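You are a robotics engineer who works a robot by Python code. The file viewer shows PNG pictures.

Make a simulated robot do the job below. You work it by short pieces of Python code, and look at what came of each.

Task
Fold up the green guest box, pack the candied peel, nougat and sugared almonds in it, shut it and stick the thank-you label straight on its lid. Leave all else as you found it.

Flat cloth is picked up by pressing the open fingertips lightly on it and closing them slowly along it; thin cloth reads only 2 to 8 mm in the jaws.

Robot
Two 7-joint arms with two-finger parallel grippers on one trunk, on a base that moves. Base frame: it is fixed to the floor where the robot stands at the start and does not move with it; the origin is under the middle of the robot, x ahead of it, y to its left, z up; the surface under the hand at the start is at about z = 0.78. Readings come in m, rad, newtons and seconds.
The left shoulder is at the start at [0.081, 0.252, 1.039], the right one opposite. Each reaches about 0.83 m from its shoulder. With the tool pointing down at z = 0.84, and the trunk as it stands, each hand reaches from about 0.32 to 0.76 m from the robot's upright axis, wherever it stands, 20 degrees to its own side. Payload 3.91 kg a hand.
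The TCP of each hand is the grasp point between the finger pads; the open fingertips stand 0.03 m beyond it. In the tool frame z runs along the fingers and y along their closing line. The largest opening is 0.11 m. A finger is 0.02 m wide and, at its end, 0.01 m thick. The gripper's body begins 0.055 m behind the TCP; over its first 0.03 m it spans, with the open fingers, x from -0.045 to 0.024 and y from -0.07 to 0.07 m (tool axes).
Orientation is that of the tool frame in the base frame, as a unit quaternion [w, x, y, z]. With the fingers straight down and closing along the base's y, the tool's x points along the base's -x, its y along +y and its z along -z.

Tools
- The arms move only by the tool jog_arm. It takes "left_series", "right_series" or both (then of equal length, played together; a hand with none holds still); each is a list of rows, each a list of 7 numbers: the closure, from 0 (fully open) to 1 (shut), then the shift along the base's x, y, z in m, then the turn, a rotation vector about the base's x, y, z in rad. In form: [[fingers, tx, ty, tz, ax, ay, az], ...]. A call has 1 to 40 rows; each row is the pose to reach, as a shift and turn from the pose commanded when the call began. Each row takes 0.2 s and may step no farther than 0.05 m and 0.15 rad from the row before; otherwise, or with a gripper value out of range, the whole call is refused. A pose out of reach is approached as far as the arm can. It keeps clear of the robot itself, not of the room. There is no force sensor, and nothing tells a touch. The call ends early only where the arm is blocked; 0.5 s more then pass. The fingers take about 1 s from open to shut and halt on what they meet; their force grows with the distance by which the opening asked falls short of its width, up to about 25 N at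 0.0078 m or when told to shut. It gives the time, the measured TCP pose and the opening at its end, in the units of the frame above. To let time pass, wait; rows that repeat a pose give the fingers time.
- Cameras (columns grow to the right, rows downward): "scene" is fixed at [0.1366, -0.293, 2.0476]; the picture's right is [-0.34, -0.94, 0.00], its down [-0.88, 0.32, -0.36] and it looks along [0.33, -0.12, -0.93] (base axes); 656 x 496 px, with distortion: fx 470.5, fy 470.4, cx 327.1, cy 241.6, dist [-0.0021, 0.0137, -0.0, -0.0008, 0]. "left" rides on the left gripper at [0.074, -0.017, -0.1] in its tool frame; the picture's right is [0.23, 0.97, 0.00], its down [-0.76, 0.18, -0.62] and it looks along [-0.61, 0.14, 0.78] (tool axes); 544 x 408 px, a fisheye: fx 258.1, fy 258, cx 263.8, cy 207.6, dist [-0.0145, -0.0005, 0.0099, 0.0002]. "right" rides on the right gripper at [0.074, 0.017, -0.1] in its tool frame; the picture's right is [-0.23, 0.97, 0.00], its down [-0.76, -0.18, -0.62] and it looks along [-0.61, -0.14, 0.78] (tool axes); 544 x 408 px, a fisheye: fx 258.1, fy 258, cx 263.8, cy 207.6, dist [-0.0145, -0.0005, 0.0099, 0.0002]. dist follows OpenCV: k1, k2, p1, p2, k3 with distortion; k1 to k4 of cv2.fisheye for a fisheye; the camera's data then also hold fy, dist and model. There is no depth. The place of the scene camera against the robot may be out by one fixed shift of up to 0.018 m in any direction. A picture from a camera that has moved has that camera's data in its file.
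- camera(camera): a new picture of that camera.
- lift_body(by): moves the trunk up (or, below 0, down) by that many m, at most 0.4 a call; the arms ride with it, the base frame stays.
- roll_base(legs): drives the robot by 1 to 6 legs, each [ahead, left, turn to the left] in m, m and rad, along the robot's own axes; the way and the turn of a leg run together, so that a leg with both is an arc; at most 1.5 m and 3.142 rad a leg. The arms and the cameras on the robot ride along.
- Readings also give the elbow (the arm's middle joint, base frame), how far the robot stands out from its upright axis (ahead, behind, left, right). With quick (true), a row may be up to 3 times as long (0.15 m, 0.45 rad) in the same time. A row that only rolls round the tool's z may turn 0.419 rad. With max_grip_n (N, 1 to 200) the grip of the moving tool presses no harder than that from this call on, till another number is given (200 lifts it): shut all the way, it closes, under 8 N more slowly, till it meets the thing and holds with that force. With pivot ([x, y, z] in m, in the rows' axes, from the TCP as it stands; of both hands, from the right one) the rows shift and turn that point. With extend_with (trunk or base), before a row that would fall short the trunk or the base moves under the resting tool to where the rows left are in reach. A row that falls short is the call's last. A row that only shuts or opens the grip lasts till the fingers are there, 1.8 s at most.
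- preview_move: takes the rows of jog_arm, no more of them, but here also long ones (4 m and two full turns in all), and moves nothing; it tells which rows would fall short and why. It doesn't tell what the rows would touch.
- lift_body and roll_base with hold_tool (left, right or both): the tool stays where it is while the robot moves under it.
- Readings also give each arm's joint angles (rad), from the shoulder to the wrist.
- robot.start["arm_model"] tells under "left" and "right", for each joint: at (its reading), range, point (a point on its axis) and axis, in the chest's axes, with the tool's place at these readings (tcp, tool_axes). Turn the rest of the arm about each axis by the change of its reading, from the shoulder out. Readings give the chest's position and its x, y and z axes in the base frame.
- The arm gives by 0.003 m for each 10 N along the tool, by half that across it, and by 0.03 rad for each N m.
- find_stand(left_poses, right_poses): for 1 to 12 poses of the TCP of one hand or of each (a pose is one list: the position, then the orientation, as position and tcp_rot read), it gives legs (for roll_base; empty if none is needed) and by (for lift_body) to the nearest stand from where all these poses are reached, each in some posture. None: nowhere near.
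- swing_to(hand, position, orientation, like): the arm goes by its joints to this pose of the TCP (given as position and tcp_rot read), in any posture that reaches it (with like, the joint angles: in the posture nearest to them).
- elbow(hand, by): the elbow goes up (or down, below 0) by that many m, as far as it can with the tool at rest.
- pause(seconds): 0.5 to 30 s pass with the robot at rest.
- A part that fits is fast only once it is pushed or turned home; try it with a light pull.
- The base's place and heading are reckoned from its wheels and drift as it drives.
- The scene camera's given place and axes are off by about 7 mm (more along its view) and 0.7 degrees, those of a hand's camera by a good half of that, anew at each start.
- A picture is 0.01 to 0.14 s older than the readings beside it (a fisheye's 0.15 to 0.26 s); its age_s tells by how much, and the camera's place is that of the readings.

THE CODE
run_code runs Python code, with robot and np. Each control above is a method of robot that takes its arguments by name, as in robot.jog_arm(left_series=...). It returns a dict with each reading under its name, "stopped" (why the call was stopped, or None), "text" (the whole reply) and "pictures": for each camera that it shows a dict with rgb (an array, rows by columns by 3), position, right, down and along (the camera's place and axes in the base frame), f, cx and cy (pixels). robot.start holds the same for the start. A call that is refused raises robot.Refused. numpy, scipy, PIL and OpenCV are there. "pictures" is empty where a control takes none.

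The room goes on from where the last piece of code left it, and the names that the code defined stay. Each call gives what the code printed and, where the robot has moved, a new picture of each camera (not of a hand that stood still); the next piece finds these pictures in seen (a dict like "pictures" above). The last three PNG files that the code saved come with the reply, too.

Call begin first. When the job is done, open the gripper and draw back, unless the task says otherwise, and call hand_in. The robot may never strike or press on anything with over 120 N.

Request:
begin()

```text
The code runs in /workdir/runs/start0.
t: 0.0
left_position: [0.4154, 0.2121, 0.9149]
left_tcp_rot: [0.0, -0.001, 1.0, -0.001]
left_opening: 0.1101
left_joint angles: [1.827, 0.805, -0.948, 2.204, 1.606, -2.011, 1.337]
left_elbow: [0.3189, 0.4749, 0.976]
right_position: [0.2818, -0.4381, 0.9909]
right_tcp_rot: [-0.001, 0.0, 1.0, 0.0]
right_opening: 0.1099
right_joint angles: [1.625, 1.906, -0.611, 2.33, -1.131, 1.772, -2.59]
right_elbow: [0.0134, -0.5718, 1.1073]
trunk travel left (down, up): [-0.3, 0.214]
robot x, y, heading: [-0.0014, -0.0001, 0.001]
stands out: [0.46, 0.316, 0.551, 0.648]
chest position: [0.0644, -0.0002, 1.0509]
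chest axes: [[0.8328, 0.0, -0.5536], [0.0, 1.0, 0.0], [0.5536, 0.0, 0.8328]]
at 0 s; pictures: scene, right, left
```

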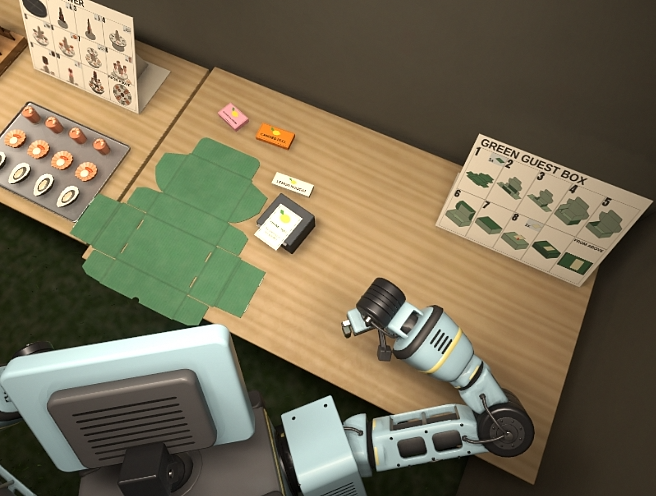

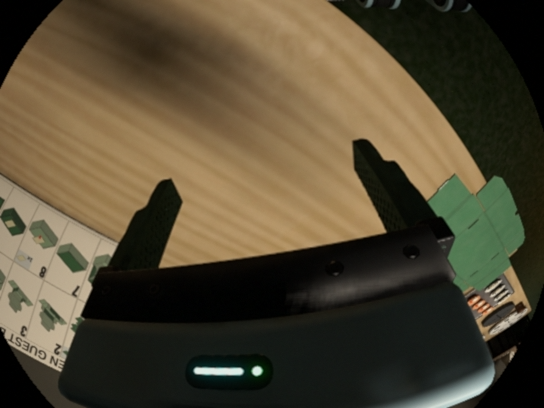

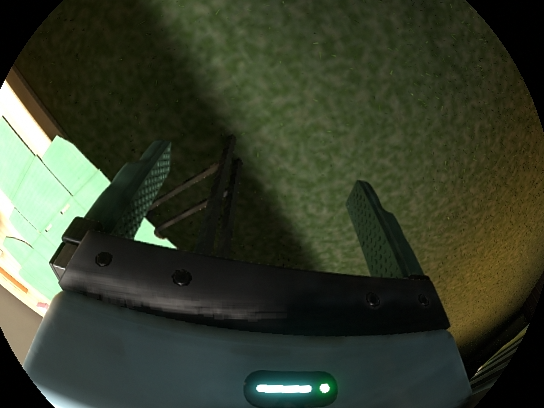

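```python
import numpy as np, cv2
from PIL import Image
print(robot.start.keys())
for k,v in robot.start.items():
    if k not in ('pictures','text'): print(k, v)
P=robot.start['pictures']
for k,v in P.items(): print(k,{a:(b if a!='rgb' else b.shape) for a,b in v.items()})
im=P['scene']['rgb']
def crop(im,x0,y0,x1,y1,s,name):
    c=im[y0:y1,x0:x1]
    c=cv2.resize(c,None,fx=s,fy=s,interpolation=cv2.INTER_CUBIC)
    Image.fromarray(c).save(name)
crop(im,420,120,656,300,5,'card.png')
crop(im,60,80,340,340,4,'box.png')
```

```text
dict_keys(['stopped', 'text', 't', 'left_position', 'left_tcp_rot', 'left_opening', 'left_joint angles', 'left_elbow', 'right_position', 'right_tcp_rot', 'right_opening', 'right_joint angles', 'right_elbow', 'trunk travel left (down, up)', 'robot x, y, heading', 'stands out', 'chest position', 'chest axes', 'pictures', 'arm_model'])
stopped None
t 0.0
left_position [0.4154, 0.2121, 0.9149]
left_tcp_rot [0.0, -0.001, 1.0, -0.001]
left_opening 0.1101
left_joint angles [1.827, 0.805, -0.948, 2.204, 1.606, -2.011, 1.337]
left_elbow [0.3189, 0.4749, 0.976]
right_position [0.2818, -0.4381, 0.9909]
right_tcp_rot [-0.001, 0.0, 1.0, 0.0]
right_opening 0.1099
right_joint angles [1.625, 1.906, -0.611, 2.33, -1.131, 1.772, -2.59]
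right_elbow [0.0134, -0.5718, 1.1073]
trunk travel left (down, up) [-0.3, 0.214]
robot x, y, heading [-0.0014, -0.0001, 0.001]
stands out [0.46, 0.316, 0.551, 0.648]
chest position [0.0644, -0.0002, 1.0509]
chest axes [[0.8328, 0.0, -0.5536], [0.0, 1.0, 0.0], [0.5536, 0.0, 0.8328]]
arm_model {'left': {'at': [1.82649, 0.8039, -0.94789, 2.204, 1.6064, -2.0101, 1.33745], 'range': [[-1.15192, 2.96706], [-0.40143, 2.56563], [-2.56563, 2.56563], [0.03491, 2.51327], [-2.86234, 2.86234], [-2.00713, 2.00713], [-3.00197, 3.00197]], 'point': [[0.02, 0.182, 0.0], [0.02, 0.252, 0.0], [0.087, 0.3239, 0.0175], [0.256, 0.4747, 0.0798], [0.2737, 0.3956, 0.1429], [0.2612, 0.2117, 0.2412], [0.2916, 0.2117, 0.1954]], 'axis': [[0.0, -1.0, 0.0], [-0.2529, 0.0, 0.9675], [-0.6713, -0.7201, -0.1755], [0.6118, -0.4048, -0.6796], [0.0601, 0.8804, -0.4704], [-0.81, -0.2324, -0.5384], [-0.5535, -0.0003, 0.8328]], 'slides': [False, False, False, False, False, False, False], 'tcp': [0.3663, 0.2117, 0.0829], 'tool_axes': [[-0.8328, -0.0012, -0.5535], [-0.0012, 1.0, -0.0004], [0.5535, 0.0003, -0.8328]]}, 'right': {'at': [1.6256, 1.90538, -0.61017, 2.32967, -1.1308, 1.77133, -2.59077], 'range': [[-1.15192, 2.96706], [-0.40143, 2.56563], [-2.56563, 2.56563], [0.03491, 2.51327], [-2.86234, 2.86234], [-2.00713, 2.00713], [-3.00197, 3.00197]], 'point': [[0.02, -0.182, 0.0], [0.02, -0.252, 0.0], [-0.0127, -0.3463, -0.0018], [-0.0742, -0.572, 0.0195], [-0.0136, -0.546, 0.0983], [0.1086, -0.4387, 0.2294], [0.1391, -0.4388, 0.1836]], 'axis': [[0.0, -1.0, 0.0], [0.0547, 0.0, -0.9985], [-0.3278, -0.9446, -0.018], [-0.8043, 0.2691, 0.5298], [0.5852, 0.5134, 0.6276], [-0.4358, 0.8519, -0.2905], [0.5535, -0.0008, -0.8328]], 'slides': [False, False, False, False, False, False, False], 'tcp': [0.2138, -0.4389, 0.0711],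 'tool_axes': [[-0.8328, -0.0005, -0.5535], [0.0, 1.0, -0.0009], [0.5535, -0.0008, -0.8328]]}}
scene {'position': array([ 0.1366, -0.293 ,  2.0476]), 'right': array([-0.3447, -0.9387,  0.    ]), 'down': array([-0.8775,  0.3222, -0.3553]), 'along': array([ 0.3335, -0.1225, -0.9348]), 'f': 470.5, 'cx': 327.1, 'cy': 241.6, 'fy': 470.4, 'dist': array([-0.0021,  0.0137, -0.    , -0.0008,  0.    ]), 'model': 'radial', 'age_s': 0.098, 'rgb': (496, 656, 3)}
right {'position': array([ 0.2089, -0.4217,  1.0911]), 'right': array([ 2.265e-01,  9.741e-01, -5.000e-04]), 'down': array([ 0.7615, -0.1766,  0.6236]), 'along': array([ 0.6072, -0.1417, -0.7818]), 'f': 258.1, 'cx': 263.8, 'cy': 207.6, 'fy': 258.0, 'dist': array([-0.0145, -0.0005,  0.0099,  0.0002]), 'model': 'fisheye', 'age_s': 0.183, 'rgb': (408, 544, 3)}
left {'position': array([0.3428, 0.1948, 1.0157]), 'right': array([-0.2292,  0.9734,  0.0016]), 'down': array([0.7615, 0.1783, 0.6232]), 'along': array([ 0.6063,  0.1441, -0.7821]), 'f': 258.1, 'cx': 263.8, 'cy': 207.6, 'fy': 258.0, 'dist': array([-0.0145, -0.0005,  0.0099,  0.0002]), 'model': 'fisheye', 'age_s': 0.203, 'rgb': (408, 544, 3)}
at 0 s; pictures: card.png, box.png
```

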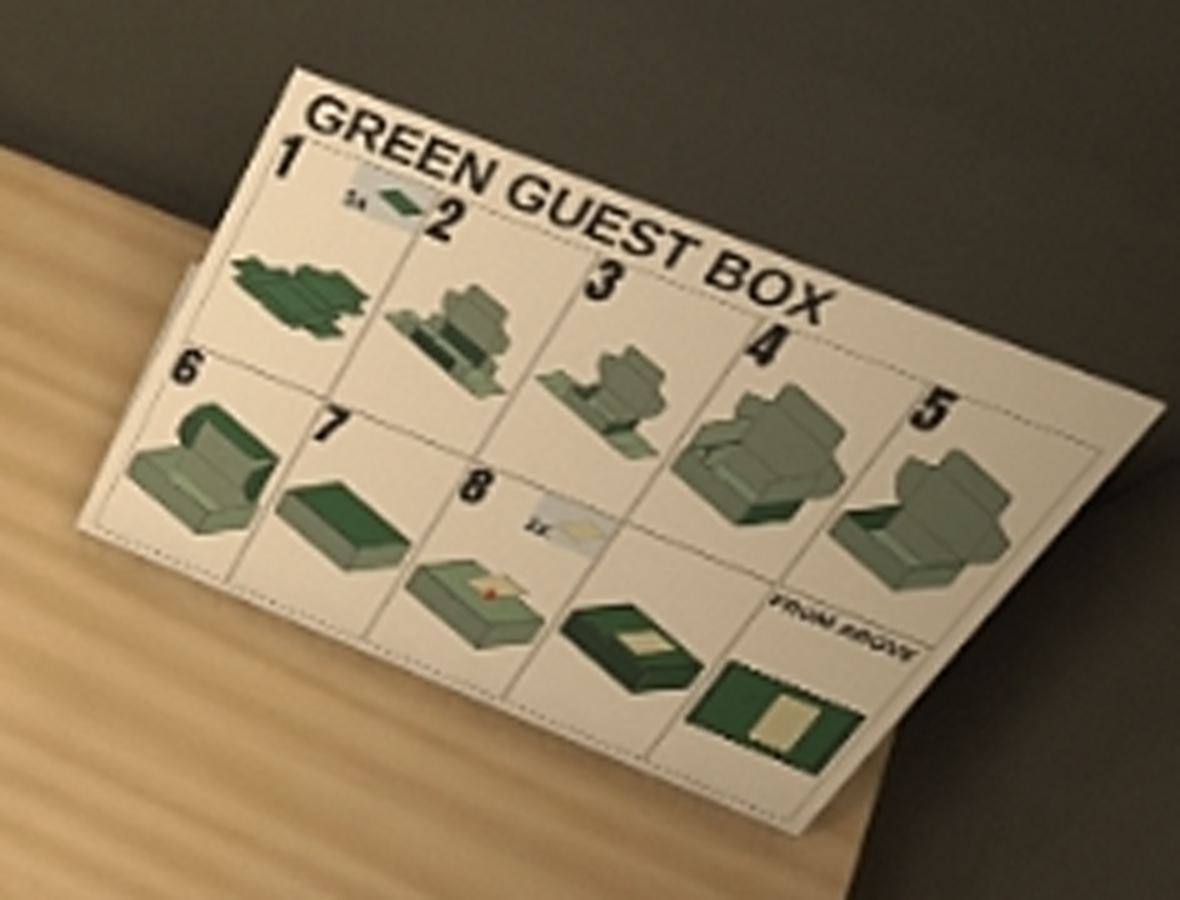

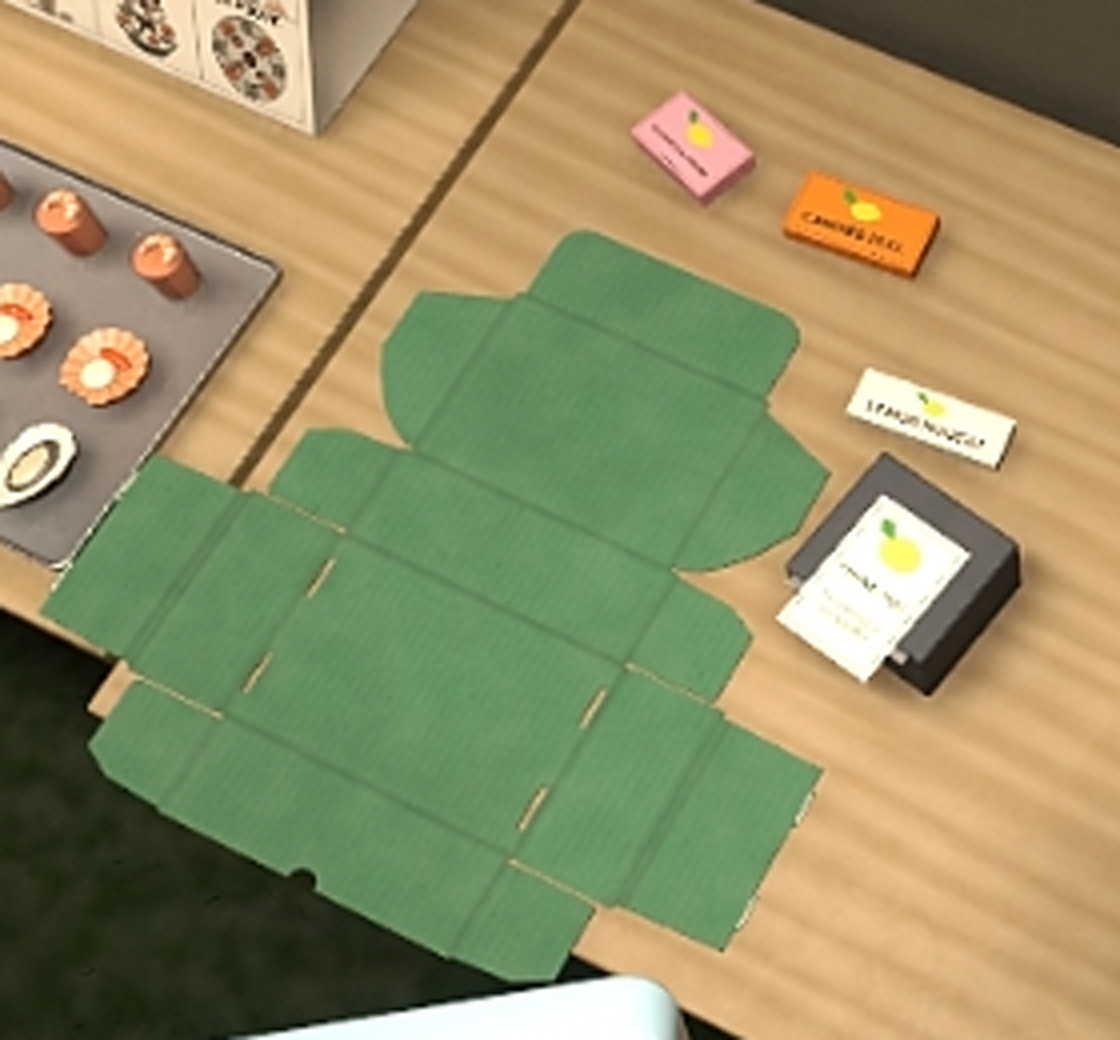

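```python
from scipy.spatial.transform import Rotation as Rot
import time
np.set_printoptions(precision=4,suppress=True,linewidth=150)
def Kof(c): return np.array([[c['f'],0,c['cx']],[0,c['fy'],c['cy']],[0,0,1.]])
def Rof(c): return np.array([c['right'],c['down'],c['along']])
def proj(c,X):
    X=np.asarray(X,float); sh=X.shape[:-1]
    Y=(X.reshape(-1,3)-c['position'])@Rof(c).T
    d=c['dist']
    if c['model']=='fisheye':
        r=np.hypot(Y[:,0],Y[:,1]); th=np.arctan2(r,Y[:,2])
        td=th*(1+d[0]*th**2+d[1]*th**4+d[2]*th**6+d[3]*th**8)
        s=td/np.maximum(r,1e-9); x=Y[:,0]*s; y=Y[:,1]*s
    else:
        a=Y[:,0]/Y[:,2]; b=Y[:,1]/Y[:,2]; r2=a*a+b*b
        k=1+d[0]*r2+d[1]*r2**2+d[4]*r2**3
        x=a*k+2*d[2]*a*b+d[3]*(r2+2*a*a); y=b*k+d[2]*(r2+2*b*b)+2*d[3]*a*b
    return np.stack([c['f']*x+c['cx'],c['fy']*y+c['cy']],-1).reshape(sh+(2,))
def ray(c,u,v):
    x=(u-c['cx'])/c['f']; y=(v-c['cy'])/c['fy']; d=c['dist']
    if c['model']=='fisheye':
        td=np.hypot(x,y); th=td
        for i in range(20): th=td/(1+d[0]*th**2+d[1]*th**4+d[2]*th**6+d[3]*th**8)
        s=np.sin(th)/max(td,1e-9); r=np.array([x*s,y*s,np.cos(th)])
    else:
        p=cv2.undistortPoints(np.array([[[u,v]]],float),Kof(c),d)[0,0]; r=np.array([p[0],p[1],1]); r/=np.linalg.norm(r)
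    r=Rof(c).T@r
    return r/np.linalg.norm(r)
def onz(c,u,v,z=0.78):
    r=ray(c,u,v); t=(z-c['position'][2])/r[2]; return c['position']+t*r
def topmap(c,x0,x1,y0,y1,z=0.78,res=0.001,name=None,grid=0.05):
    xs=np.arange(x1,x0,-res); ys=np.arange(y1,y0,-res)
    X,Y=np.meshgrid(xs,ys,indexing='ij')
    uv=proj(c,np.stack([X,Y,np.full_like(X,z)],-1)).astype(np.float32)
    o=cv2.remap(c['rgb'],uv[...,0],uv[...,1],cv2.INTER_CUBIC)
    if grid:
        for x in np.arange(np.ceil(x0/grid)*grid,x1,grid):
            r=int(round((x1-x)/res)); cv2.line(o,(0,r),(12,r),(255,255,0),1); cv2.putText(o,'%.2f'%x,(14,r+4),0,0.4,(255,255,0),1)
            for y in np.arange(np.ceil(y0/grid)*grid,y1,grid):
                cc=int(round((y1-y)/res)); cv2.drawMarker(o,(cc,r),(255,0,0),0,5,1)
        for y in np.arange(np.ceil(y0/grid)*grid,y1,grid):
            cc=int(round((y1-y)/res)); cv2.putText(o,'%.2f'%y,(cc-16,12),0,0.4,(255,255,0),1)
    if name: Image.fromarray(o).save(name)
    return o
S0=P['scene']
topmap(S0,0.1,1.1,-1.1,0.7,res=0.0015,name='map.png',grid=0.1);
topmap(S0,0.3,0.95,-0.35,0.35,res=0.0006,name='map2.png');
```

```text
at 0 s; pictures: map.png, map2.png
```

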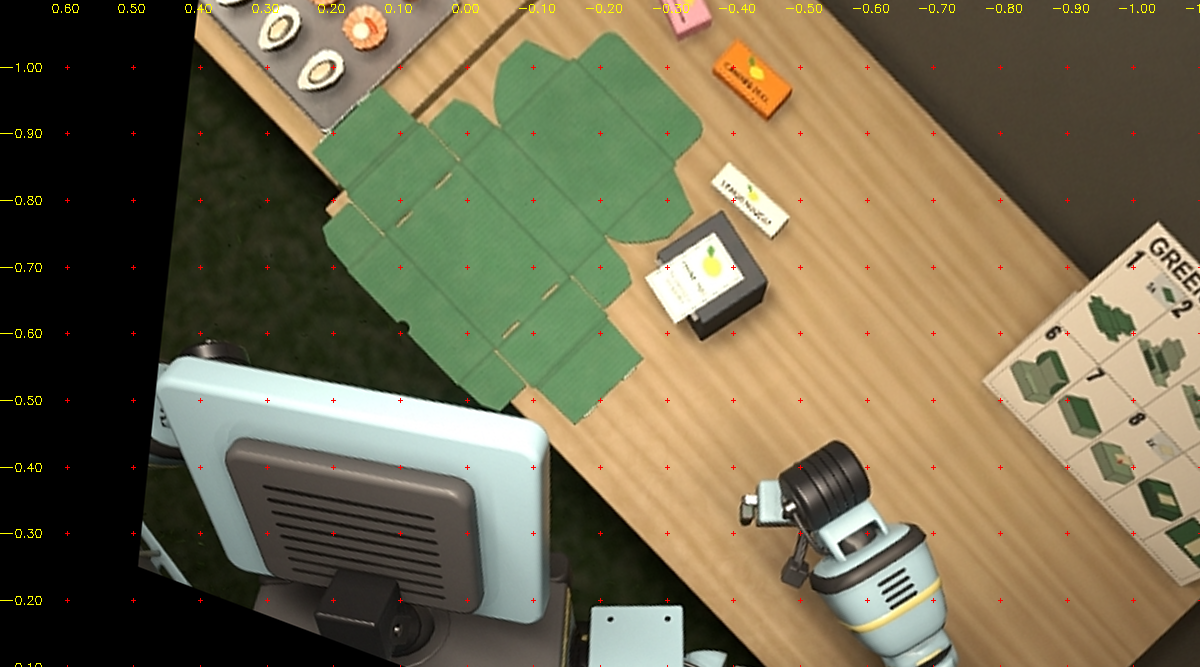

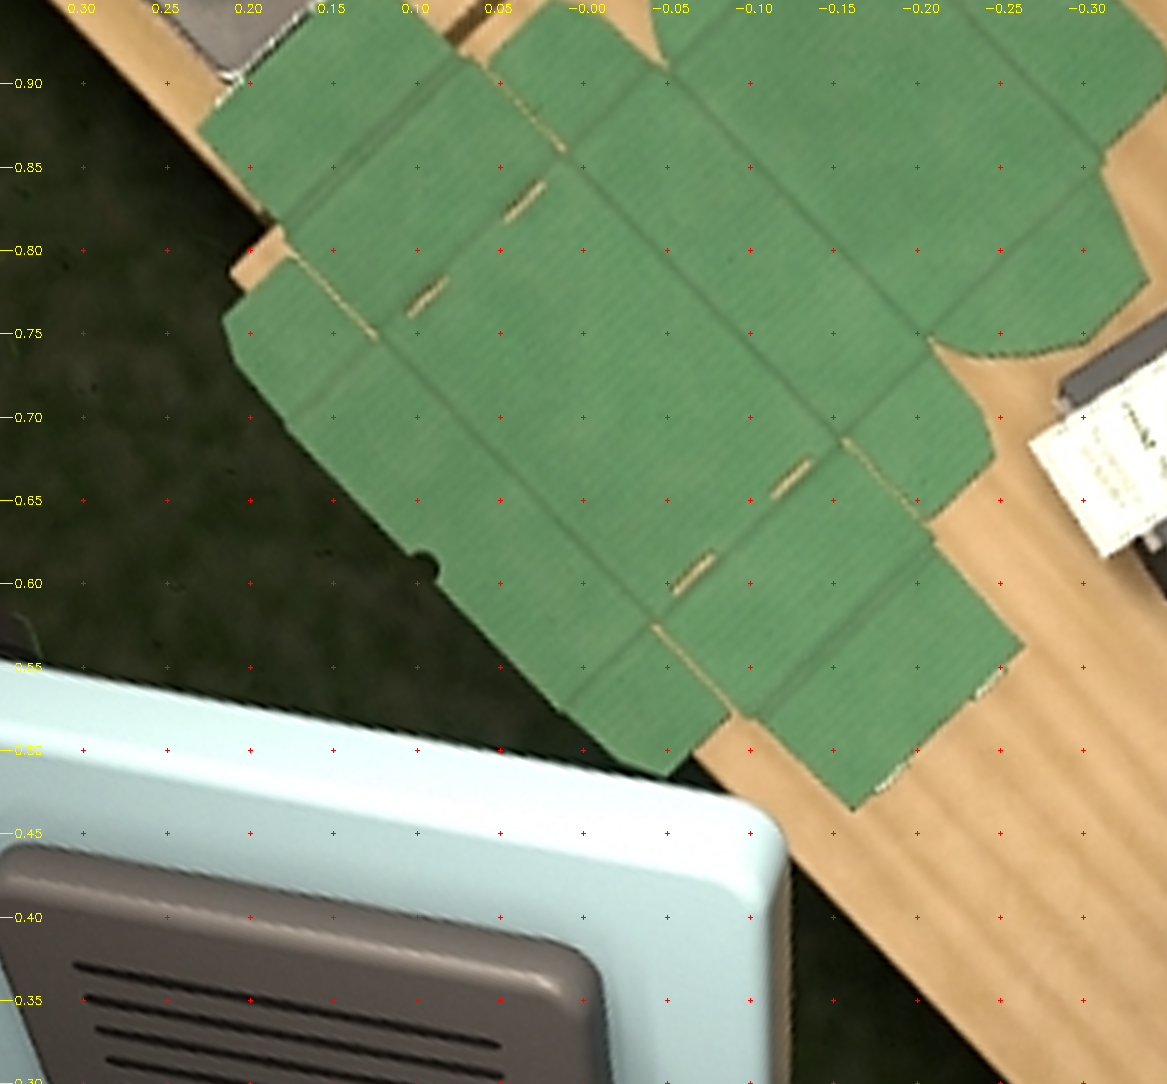

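```python
def q2R(q): return Rot.from_quat([q[1],q[2],q[3],q[0]])
def R2q(R): q=R.as_quat(); return [float(q[3]),float(q[0]),float(q[1]),float(q[2])]
ST=dict(robot.start); CMD={}; GR={'left':0.,'right':0.}
def upd(r):
    for k,v in r.items():
        if k not in('pictures',): ST[k]=v
    return r
def meas(h): return np.array(ST[h+'_position']), q2R(ST[h+'_tcp_rot'])
def sync(h=None):
    for k in ([h] if h else ['left','right']): CMD[k]=meas(k)
sync()
def toolR(z,y):
    z=np.array(z,float); z/=np.linalg.norm(z); y=np.array(y,float); y-=z*(y@z); y/=np.linalg.norm(y)
    return Rot.from_matrix(np.array([np.cross(y,z),y,z]).T)
def toolRx(z,x):
    z=np.array(z,float); z/=np.linalg.norm(z); x=np.array(x,float); x-=z*(x@z); x/=np.linalg.norm(x)
    return Rot.from_matrix(np.array([x,np.cross(z,x),z]).T)
def row(h,p,R,g):
    p0,R0=CMD[h]; return [float(g)]+[float(a) for a in (np.array(p)-p0)]+[float(a) for a in (R*R0.inv()).as_rotvec()]
def prev(h,poses):
    r=robot.preview_move(**{h+'_series':[row(h,p,R,GR[h]) for p,R in poses]}); print(r['text'])
print(onz(S0,436,226),onz(S0,580,287))
n=np.array([0.69,-0.723,0])
prev('right',[(np.array([0.24,-0.74,1.02]),toolRx(n*0.94+np.array([0,0,-0.6]),[0,0,1]))])
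prev('right',[(np.array([0.24,-0.74,1.02]),toolRx(n*0.7+np.array([0,0,-0.9]),-n))])
```

```text
[ 0.525  -0.7745  0.78  ] [ 0.2195 -1.073   0.78  ]
right hand would fall short: row 1 (row 1: joint 6, 7 at its end (1 is at the shoulder); short by 0.255 m and 2.025 rad; another posture of the arm reaches the last pose; with extend_with the robot looks for a place from which the rows are in reach)
every row is in reach
at 0 s; pictures: scene
```

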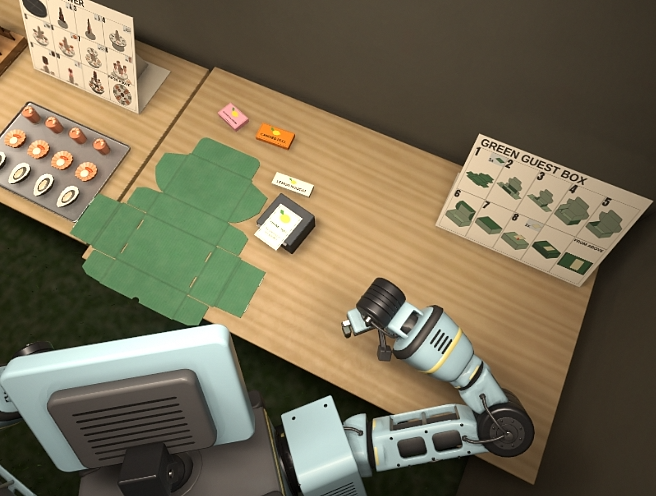

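```python
from scipy.spatial.transform import Slerp
def interp(p0,R0,p1,R1,n):
    rv=(R1*R0.inv()).as_rotvec()
    return [(p0+(p1-p0)*(i/n),Rot.from_rotvec(rv*(i/n))*R0) for i in range(1,n+1)]
def nsteps(p0,R0,p1,R1,v,w):
    return max(1,int(np.ceil(np.linalg.norm(p1-p0)/v-1e-6)),int(np.ceil((R1*R0.inv()).magnitude()/w-1e-6)))
def play(seq,verbose=True,**kw):
    """seq: {hand:[(p,R,g),...]} equal lengths"""
    N=len(next(iter(seq.values()))); r=None
    for i in range(0,N,40):
        a={h+'_series':[row(h,p,R,g) for p,R,g in s[i:i+40]] for h,s in seq.items()}
        r=upd(robot.jog_arm(**a,**kw))
        for h,s in seq.items():
            p,R,g=s[i:i+40][-1]; CMD[h]=(np.array(p),R); GR[h]=g
        if r['stopped']:
            print('STOPPED',r['stopped']); print(r['text'])
            for h in seq: sync(h)
            return r
    if verbose:
        for h in seq:
            p,R=meas(h); print(h,'at',p,'err mm',np.round((p-CMD[h][0])*1000,1),'ang',np.round((R*CMD[h][1].inv()).as_rotvec(),3),'open',ST[h+'_opening'])
    return r
def path(h,wps,v=0.04,w=0.12):
    p0,R0=CMD[h]; g0=GR[h]; out=[]
    for wp in wps:
        p,R,g=(list(wp)+[None,None])[:3]
        p=p0 if p is None else np.array(p,float); R=R0 if R is None else R; g=g0 if g is None else g
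        n=nsteps(p0,R0,p,R,v,w)
        out+=[(a,b,g) for a,b in interp(p0,R0,p,R,n)]
        p0,R0,g0=p,R,g
    return out
def go(h,p=None,R=None,g=None,v=0.04,w=0.12,**kw):
    return play({h:path(h,[(p,R,g)],v,w)},**kw)
def gow(h,wps,v=0.04,w=0.12,**kw):
    return play({h:path(h,wps,v,w)},**kw)
def cam(name):
    r=upd(robot.camera(camera=name)); return r['pictures'][name]
def show(c,name,s=2,box=None):
    im=c['rgb']
    if box: im=im[box[1]:box[3],box[0]:box[2]]
    Image.fromarray(cv2.resize(im,None,fx=s,fy=s,interpolation=cv2.INTER_CUBIC)).save(name)
def planemap(c,o,ex,ey,w,h,res,name=None):
    a=np.arange(0,w,res); b=np.arange(0,h,res)
    X=np.array(o)+a[None,:,None]*np.array(ex)+b[:,None,None]*np.array(ey)
    uv=proj(c,X).astype(np.float32)
    o=cv2.remap(c['rgb'],uv[...,0],uv[...,1],cv2.INTER_CUBIC)
    if name: Image.fromarray(o).save(name)
    return o
Rc=toolRx(n*0.6+np.array([0,0,-0.8]),-n)
prev('right',[(np.array([0.28,-0.6,1.05]),Rc),(np.array([0.30,-0.85,1.03]),Rc)])
r=gow('right',[([0.28,-0.6,1.05],Rc),([0.30,-0.85,1.03],Rc)])
print(r['text']); print(r['pictures'].keys())
```

```text
every row is in reach
right at [ 0.2978 -0.8501  1.0296] err mm [-2.2 -0.1 -0.4] ang [ 0.001 -0.001 -0.001] open 0.1099
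t: 3.7
left_position: [0.4153, 0.2122, 0.9148]
left_tcp_rot: [0.0, -0.001, 1.0, -0.001]
left_opening: 0.1101
left_joint angles: [1.822, 0.805, -0.949, 2.204, 1.602, -2.007, 1.335]
left_elbow: [0.3189, 0.4749, 0.976]
right_position: [0.2978, -0.8501, 1.0296]
right_tcp_rot: [0.291, 0.374, 0.872, -0.124]
right_opening: 0.1099
right_joint angles: [1.758, 1.934, -0.939, 1.255, -1.63, 1.222, -2.955]
right_elbow: [0.0018, -0.5715, 1.0926]
right joints allow a turn about the tool's z of: [5.934, 0.0]
trunk travel left (down, up): [-0.3, 0.214]
robot x, y, heading: [-0.0014, -0.0001, 0.001]
stands out: [0.46, 0.315, 0.551, 0.914]
chest position: [0.0634, -0.0005, 1.0513]
chest axes: [[0.8337, -0.0001, -0.5522], [0.0, 1.0, -0.0001], [0.5522, 0.0, 0.8337]]
dict_keys([])
at 4 s; pictures: scene, right
```

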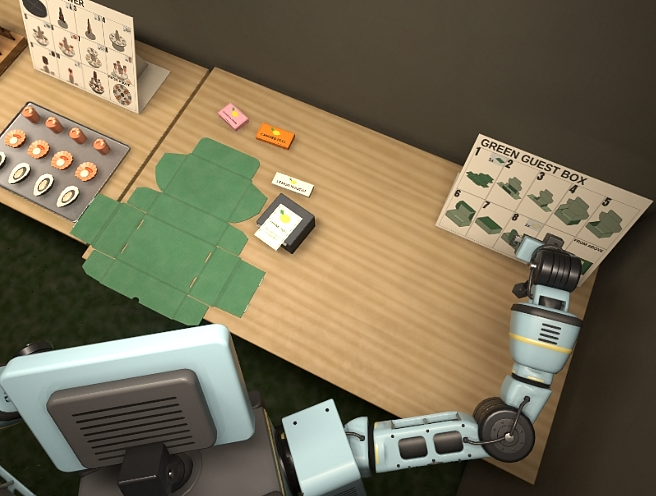

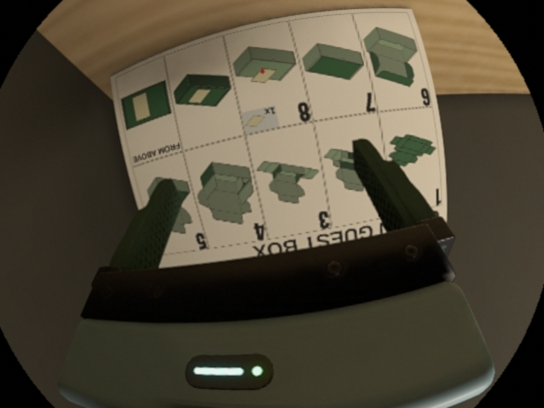

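```python
c=seen['right']
im=c['rgb'][0:270,100:460][::-1,::-1]
im=np.clip(im.astype(float)*1.4,0,255).astype(np.uint8)
Image.fromarray(cv2.resize(im,None,fx=4,fy=4,interpolation=cv2.INTER_CUBIC)).save('card.png')
```

```text
at 4 s; pictures: card.png
```

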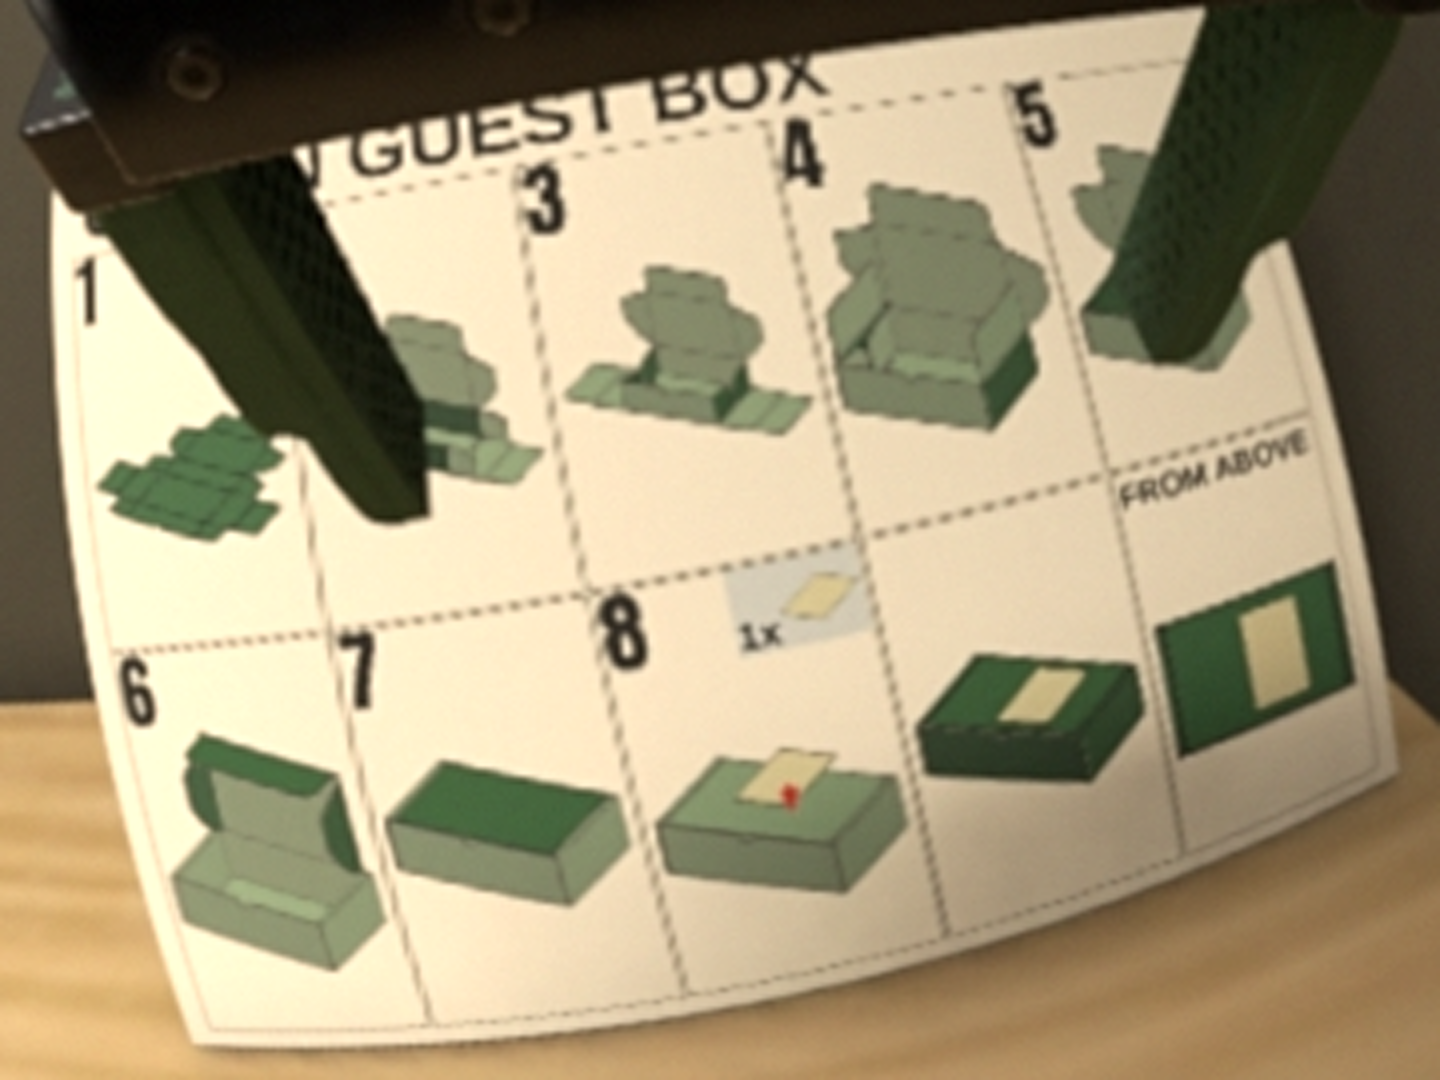

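```python
def tri(obs):
    A=np.zeros((3,3)); b=np.zeros(3)
    for c,u,v in obs:
        r=ray(c,u,v); M=np.eye(3)-np.outer(r,r); A+=M; b+=M@c['position']
    X=np.linalg.solve(A,b)
    return X,[np.round(proj(c,X)-[u,v],1) for c,u,v in obs]
cA=seen['right']
BL=tri([(cA,411,9),(S0,436,226)]); BR=tri([(cA,110.5,77),(S0,580,287)])
print(BL,BR)
print(tri([(cA,459-1165/4,269-628/4),(S0,420+728/5,120+661/5)]))
print(tri([(cA,459-522/4,269-172/4),(S0,420+592/5,120+252/5)]))
```

```text
(array([ 0.5141, -0.7582,  0.7909]), [array([-1.5,  8.5]), array([-2.7,  3.6])]) (array([ 0.2103, -1.086 ,  0.7484]), [array([5.6, 4. ]), array([0.1, 4.4])])
(array([ 0.3107, -1.0696,  0.8124]), [array([5. , 0.1]), array([2. , 2.3])])
(array([ 0.503 , -0.9893,  1.0124]), [array([-0.6,  0.3]), array([-0.4, -0. ])])
at 4 s; pictures: none, as the robot has not moved
```

```python
t=np.array([0.723,0.69,0])
go('right',[0.28,-0.93,0.93],Rc); cB=cam('right')
go('right',[0.37,-0.84,0.97],toolRx(n*0.75+np.array([0,0,-0.66]),-n)); cC=cam('right')
for c,nm in((cB,'a.png'),(cC,'b.png')):
    im=c['rgb'][0:280,40:500][::-1,::-1]
    im=np.clip(im.astype(float)*1.3,0,255).astype(np.uint8)
    Image.fromarray(cv2.resize(im,None,fx=3,fy=3,interpolation=cv2.INTER_CUBIC)).save(nm)
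```

```text
right at [ 0.296  -0.8687  1.0064] err mm [16.  61.3 76.4] ang [-0.002 -0.004  0.003] open 0.1099
right at [ 0.3867 -0.78    1.0453] err mm [16.7 60.  75.3] ang [-0.001  0.001 -0.006] open 0.1099
at 6 s; pictures: scene, right, a.png, b.png
```

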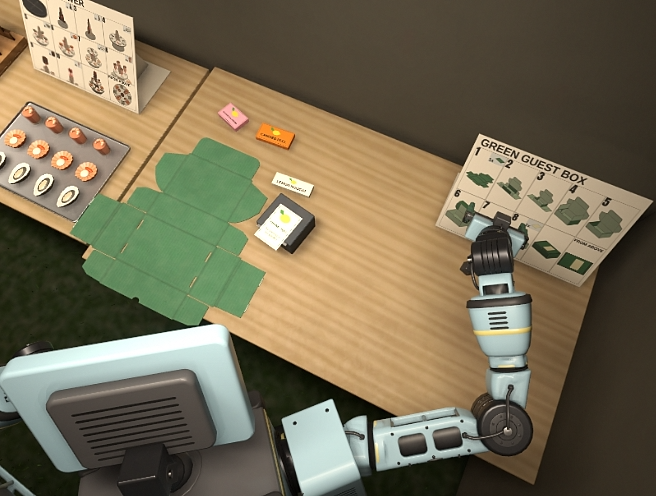

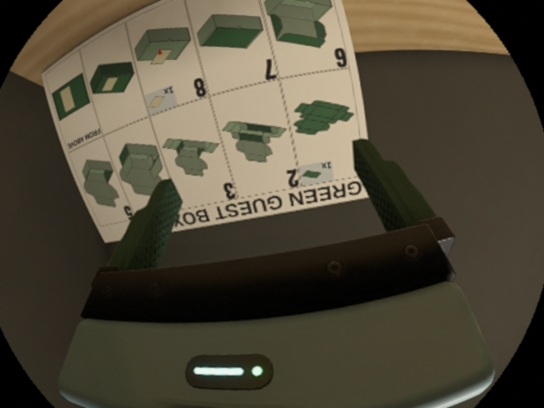

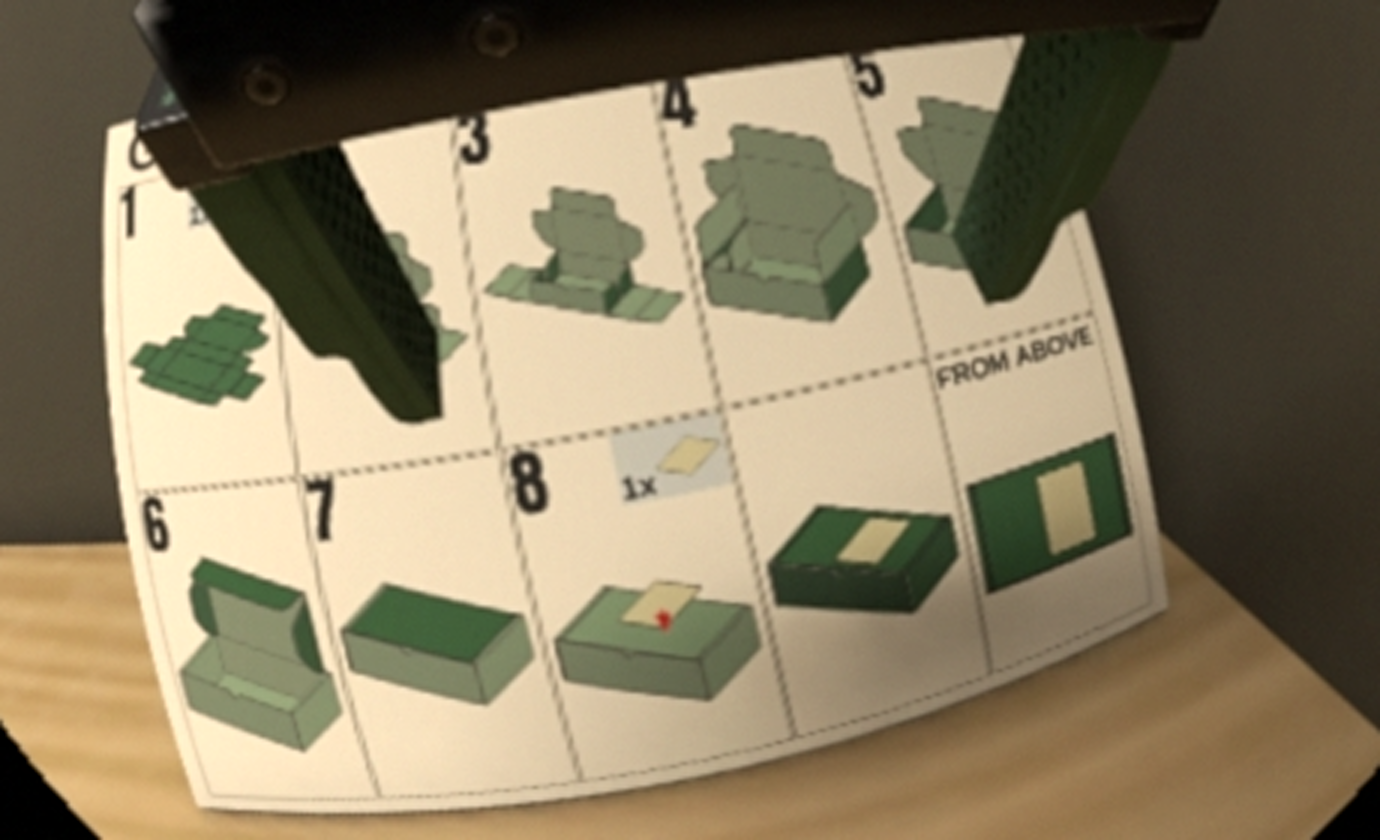

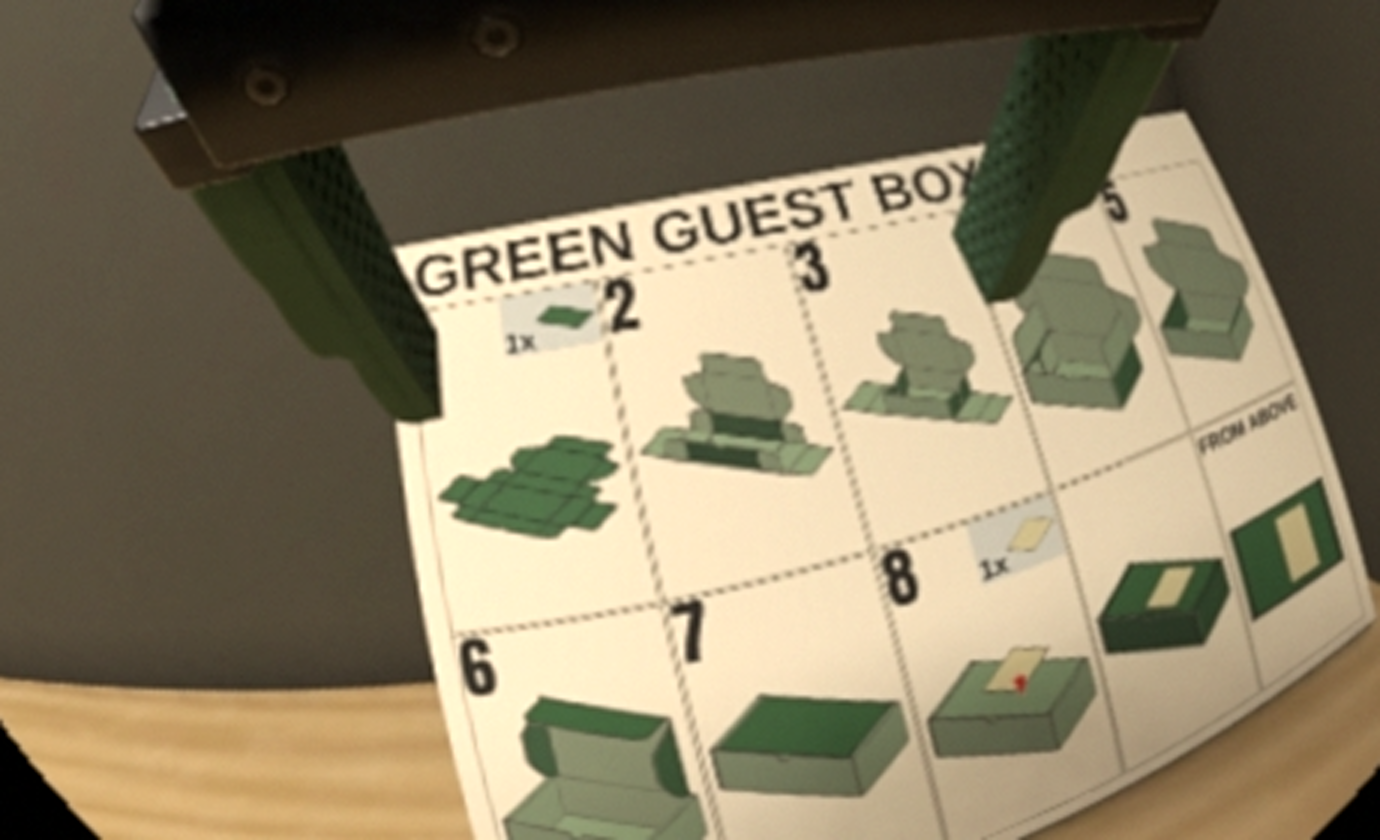

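```python
sync()
def play(seq,verbose=True,**kw):
    N=len(next(iter(seq.values()))); r=None
    for i in range(0,N,40):
        a={h+'_series':[row(h,p,R,g) for p,R,g in s[i:i+40]] for h,s in seq.items()}
        r=upd(robot.jog_arm(**a,**kw))
        for h,s in seq.items():
            p,R,g=s[i:i+40][-1]; CMD[h]=(np.array(p),R); GR[h]=g
        bad=any(np.linalg.norm(meas(h)[0]-CMD[h][0])>0.012 or (meas(h)[1]*CMD[h][1].inv()).magnitude()>0.08 for h in seq)
        if r['stopped'] or bad or 'short' in r['text']:
            print('STOPPED',r['stopped']); print(r['text'])
            for h in seq: sync(h)
            raise RuntimeError('move ended early')
    if verbose:
        for h in seq:
            p,R=meas(h); print(h,'at',p,'err mm',np.round((p-CMD[h][0])*1000,1),'ang',np.round((R*CMD[h][1].inv()).as_rotvec(),3),'open',ST[h+'_opening'])
    return r
def nrm(c,u,v):
    r=Rof(c)@ray(c,u,v); return r[:2]/r[2]
f=lambda x,y:nrm(cB,499-(x-1)/3,279-(y-1)/3)
src=np.array([f(967,486),f(1114,433),f(1132,533),f(989,594)],np.float32)
H=cv2.getPerspectiveTransform(src,np.array([[0,0],[240,0],[240,160],[0,160]],np.float32))
print(cv2.perspectiveTransform(np.array([[f(1036,474),f(1082,461),f(1096,540),f(1051,556)]]),H))
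f=lambda x,y:nrm(S0,420+(x-2)/5,120+(y-2)/5)
src=np.array([f(728,660),f(866,717),f(820,775),f(686,716)],np.float32)
H=cv2.getPerspectiveTransform(src,np.array([[0,0],[240,0],[240,160],[0,160]],np.float32))
print(cv2.perspectiveTransform(np.array([[f(781,692),f(820,707),f(787,754),f(749,738)]]),H))
print(ST['right_joint angles'])
prev('right',[(np.array([0.32,-0.5,1.05]),toolRx([0,0,-1],[-1,0,0])),(np.array([0.38,-0.25,1.02]),toolRx([0,0,-1],[-1,0,0]))])
```

```text
[[[101.3501  15.9995]
  [176.9846  22.0363]
  [176.1908 145.5402]
  [100.2774 140.6243]]]
[[[105.3507  21.3279]
  [171.6894  18.7274]
  [176.4725 146.4155]
  [109.8373 147.7815]]]
[1.756, 1.901, -0.932, 1.593, -1.906, 1.107, -2.52]
every row is in reach
at 6 s; pictures: scene
```

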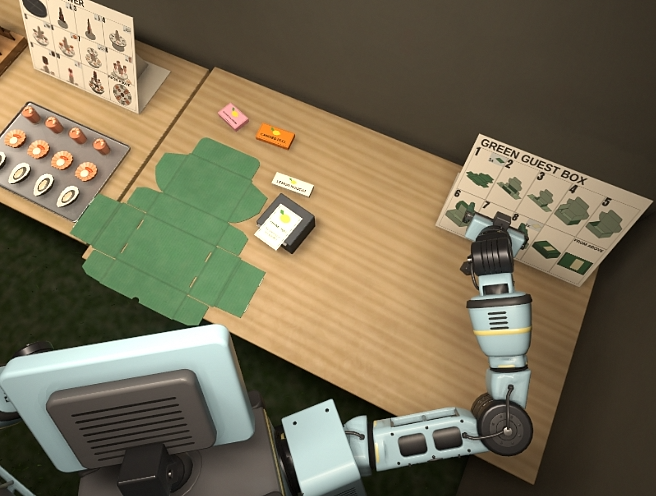

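```python
Rd=toolRx([0,0,-1],[-1,0,0])
gow('right',[([0.32,-0.5,1.05],Rd),([0.40,-0.25,1.02],Rd)])
go('left',[0.40,0.25,1.02],Rd)
r=upd(robot.roll_base(legs=[[0,0,-0.808],[-0.05,0.50,0]])); print(r['text']); sync()
```

```text
right at [ 0.4015 -0.2513  1.0214] err mm [ 1.5 -1.3  1.4] ang [ 0.004 -0.004 -0.002] open 0.1099
left at [0.3986 0.249  1.0219] err mm [-1.4 -1.   1.9] ang [-0.002  0.     0.002] open 0.1101
t: 18.3
left_position: [0.7804, 0.2521, 1.0211]
left_tcp_rot: [0.0, 0.397, 0.918, -0.001]
left_opening: 0.1101
left_joint angles: [2.342, 0.963, -1.196, 2.135, 1.965, -1.948, 1.269]
left_elbow: [0.8945, 0.5086, 1.089]
right_position: [0.4166, -0.0911, 1.021]
right_tcp_rot: [0.003, 0.398, 0.917, 0.0]
right_opening: 0.1099
right_joint angles: [0.236, 2.37, 0.668, 2.135, -0.848, 1.316, -2.258]
right_elbow: [0.113, -0.0876, 1.2663]
trunk travel left (down, up): [-0.3, 0.214]
robot x, y, heading: [0.3266, 0.3669, -0.817]
stands out: [0.452, 0.316, 0.582, 0.548]
chest position: [0.37, 0.3249, 1.0493]
chest axes: [[0.5698, -0.6075, -0.5534], [0.7291, 0.6845, -0.0006], [0.3792, -0.4031, 0.8329]]
at 18 s; pictures: scene, right, left
```

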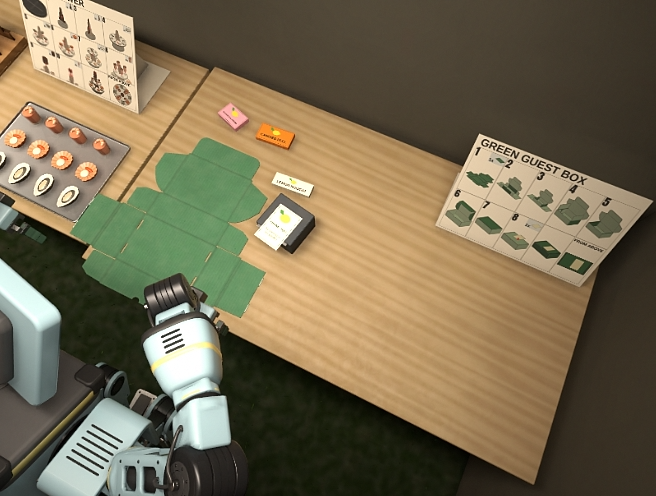

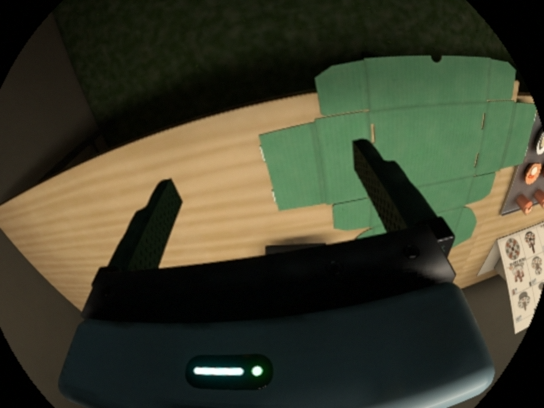

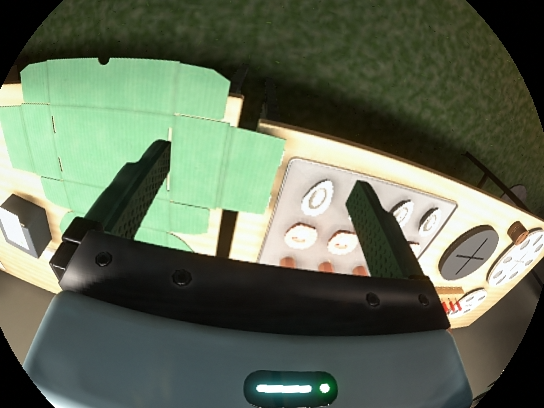

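```python
WO=np.array([0.715,-0.014,0.]); WR=Rot.from_euler('z',-0.808)
def b2w(p): return WR.inv().apply(np.array(p)-WO)
def w2b(p): return WR.apply(np.array(p))+WO
def meas(h): return b2w(ST[h+'_position']), WR.inv()*q2R(ST[h+'_tcp_rot'])
def row(h,p,R,g):
    p0,R0=CMD[h]; return [float(g)]+[float(a) for a in WR.apply(np.array(p)-p0)]+[float(a) for a in WR.apply((R*R0.inv()).as_rotvec())]
def cw(c):
    c=dict(c); c['position']=b2w(c['position'])
    for k in('right','down','along'): c[k]=WR.inv().apply(c[k])
    return c
def cam(name):
    r=upd(robot.camera(camera=name)); return cw(r['pictures'][name])
sync(); print(CMD['left'][0],CMD['right'][0],b2w([0.3266,0.3669,0]))
S0w=cw(S0); L1=cw(seen['left']); R1=cw(seen['right'])
a=topmap(S0w,-0.2,0.55,-0.45,0.4,res=0.0007,name='m1.png')
a=topmap(L1,-0.2,0.25,-0.35,0.35,res=0.0006,name='m2.png')
a=topmap(R1,-0.2,0.25,-0.35,0.35,res=0.0006,name='m3.png')
```

```text
[-0.1472  0.2311  1.0211] [-0.1504 -0.269   1.021 ] [-0.5437 -0.0176  0.    ]
at 18 s; pictures: m1.png, m2.png, m3.png
```

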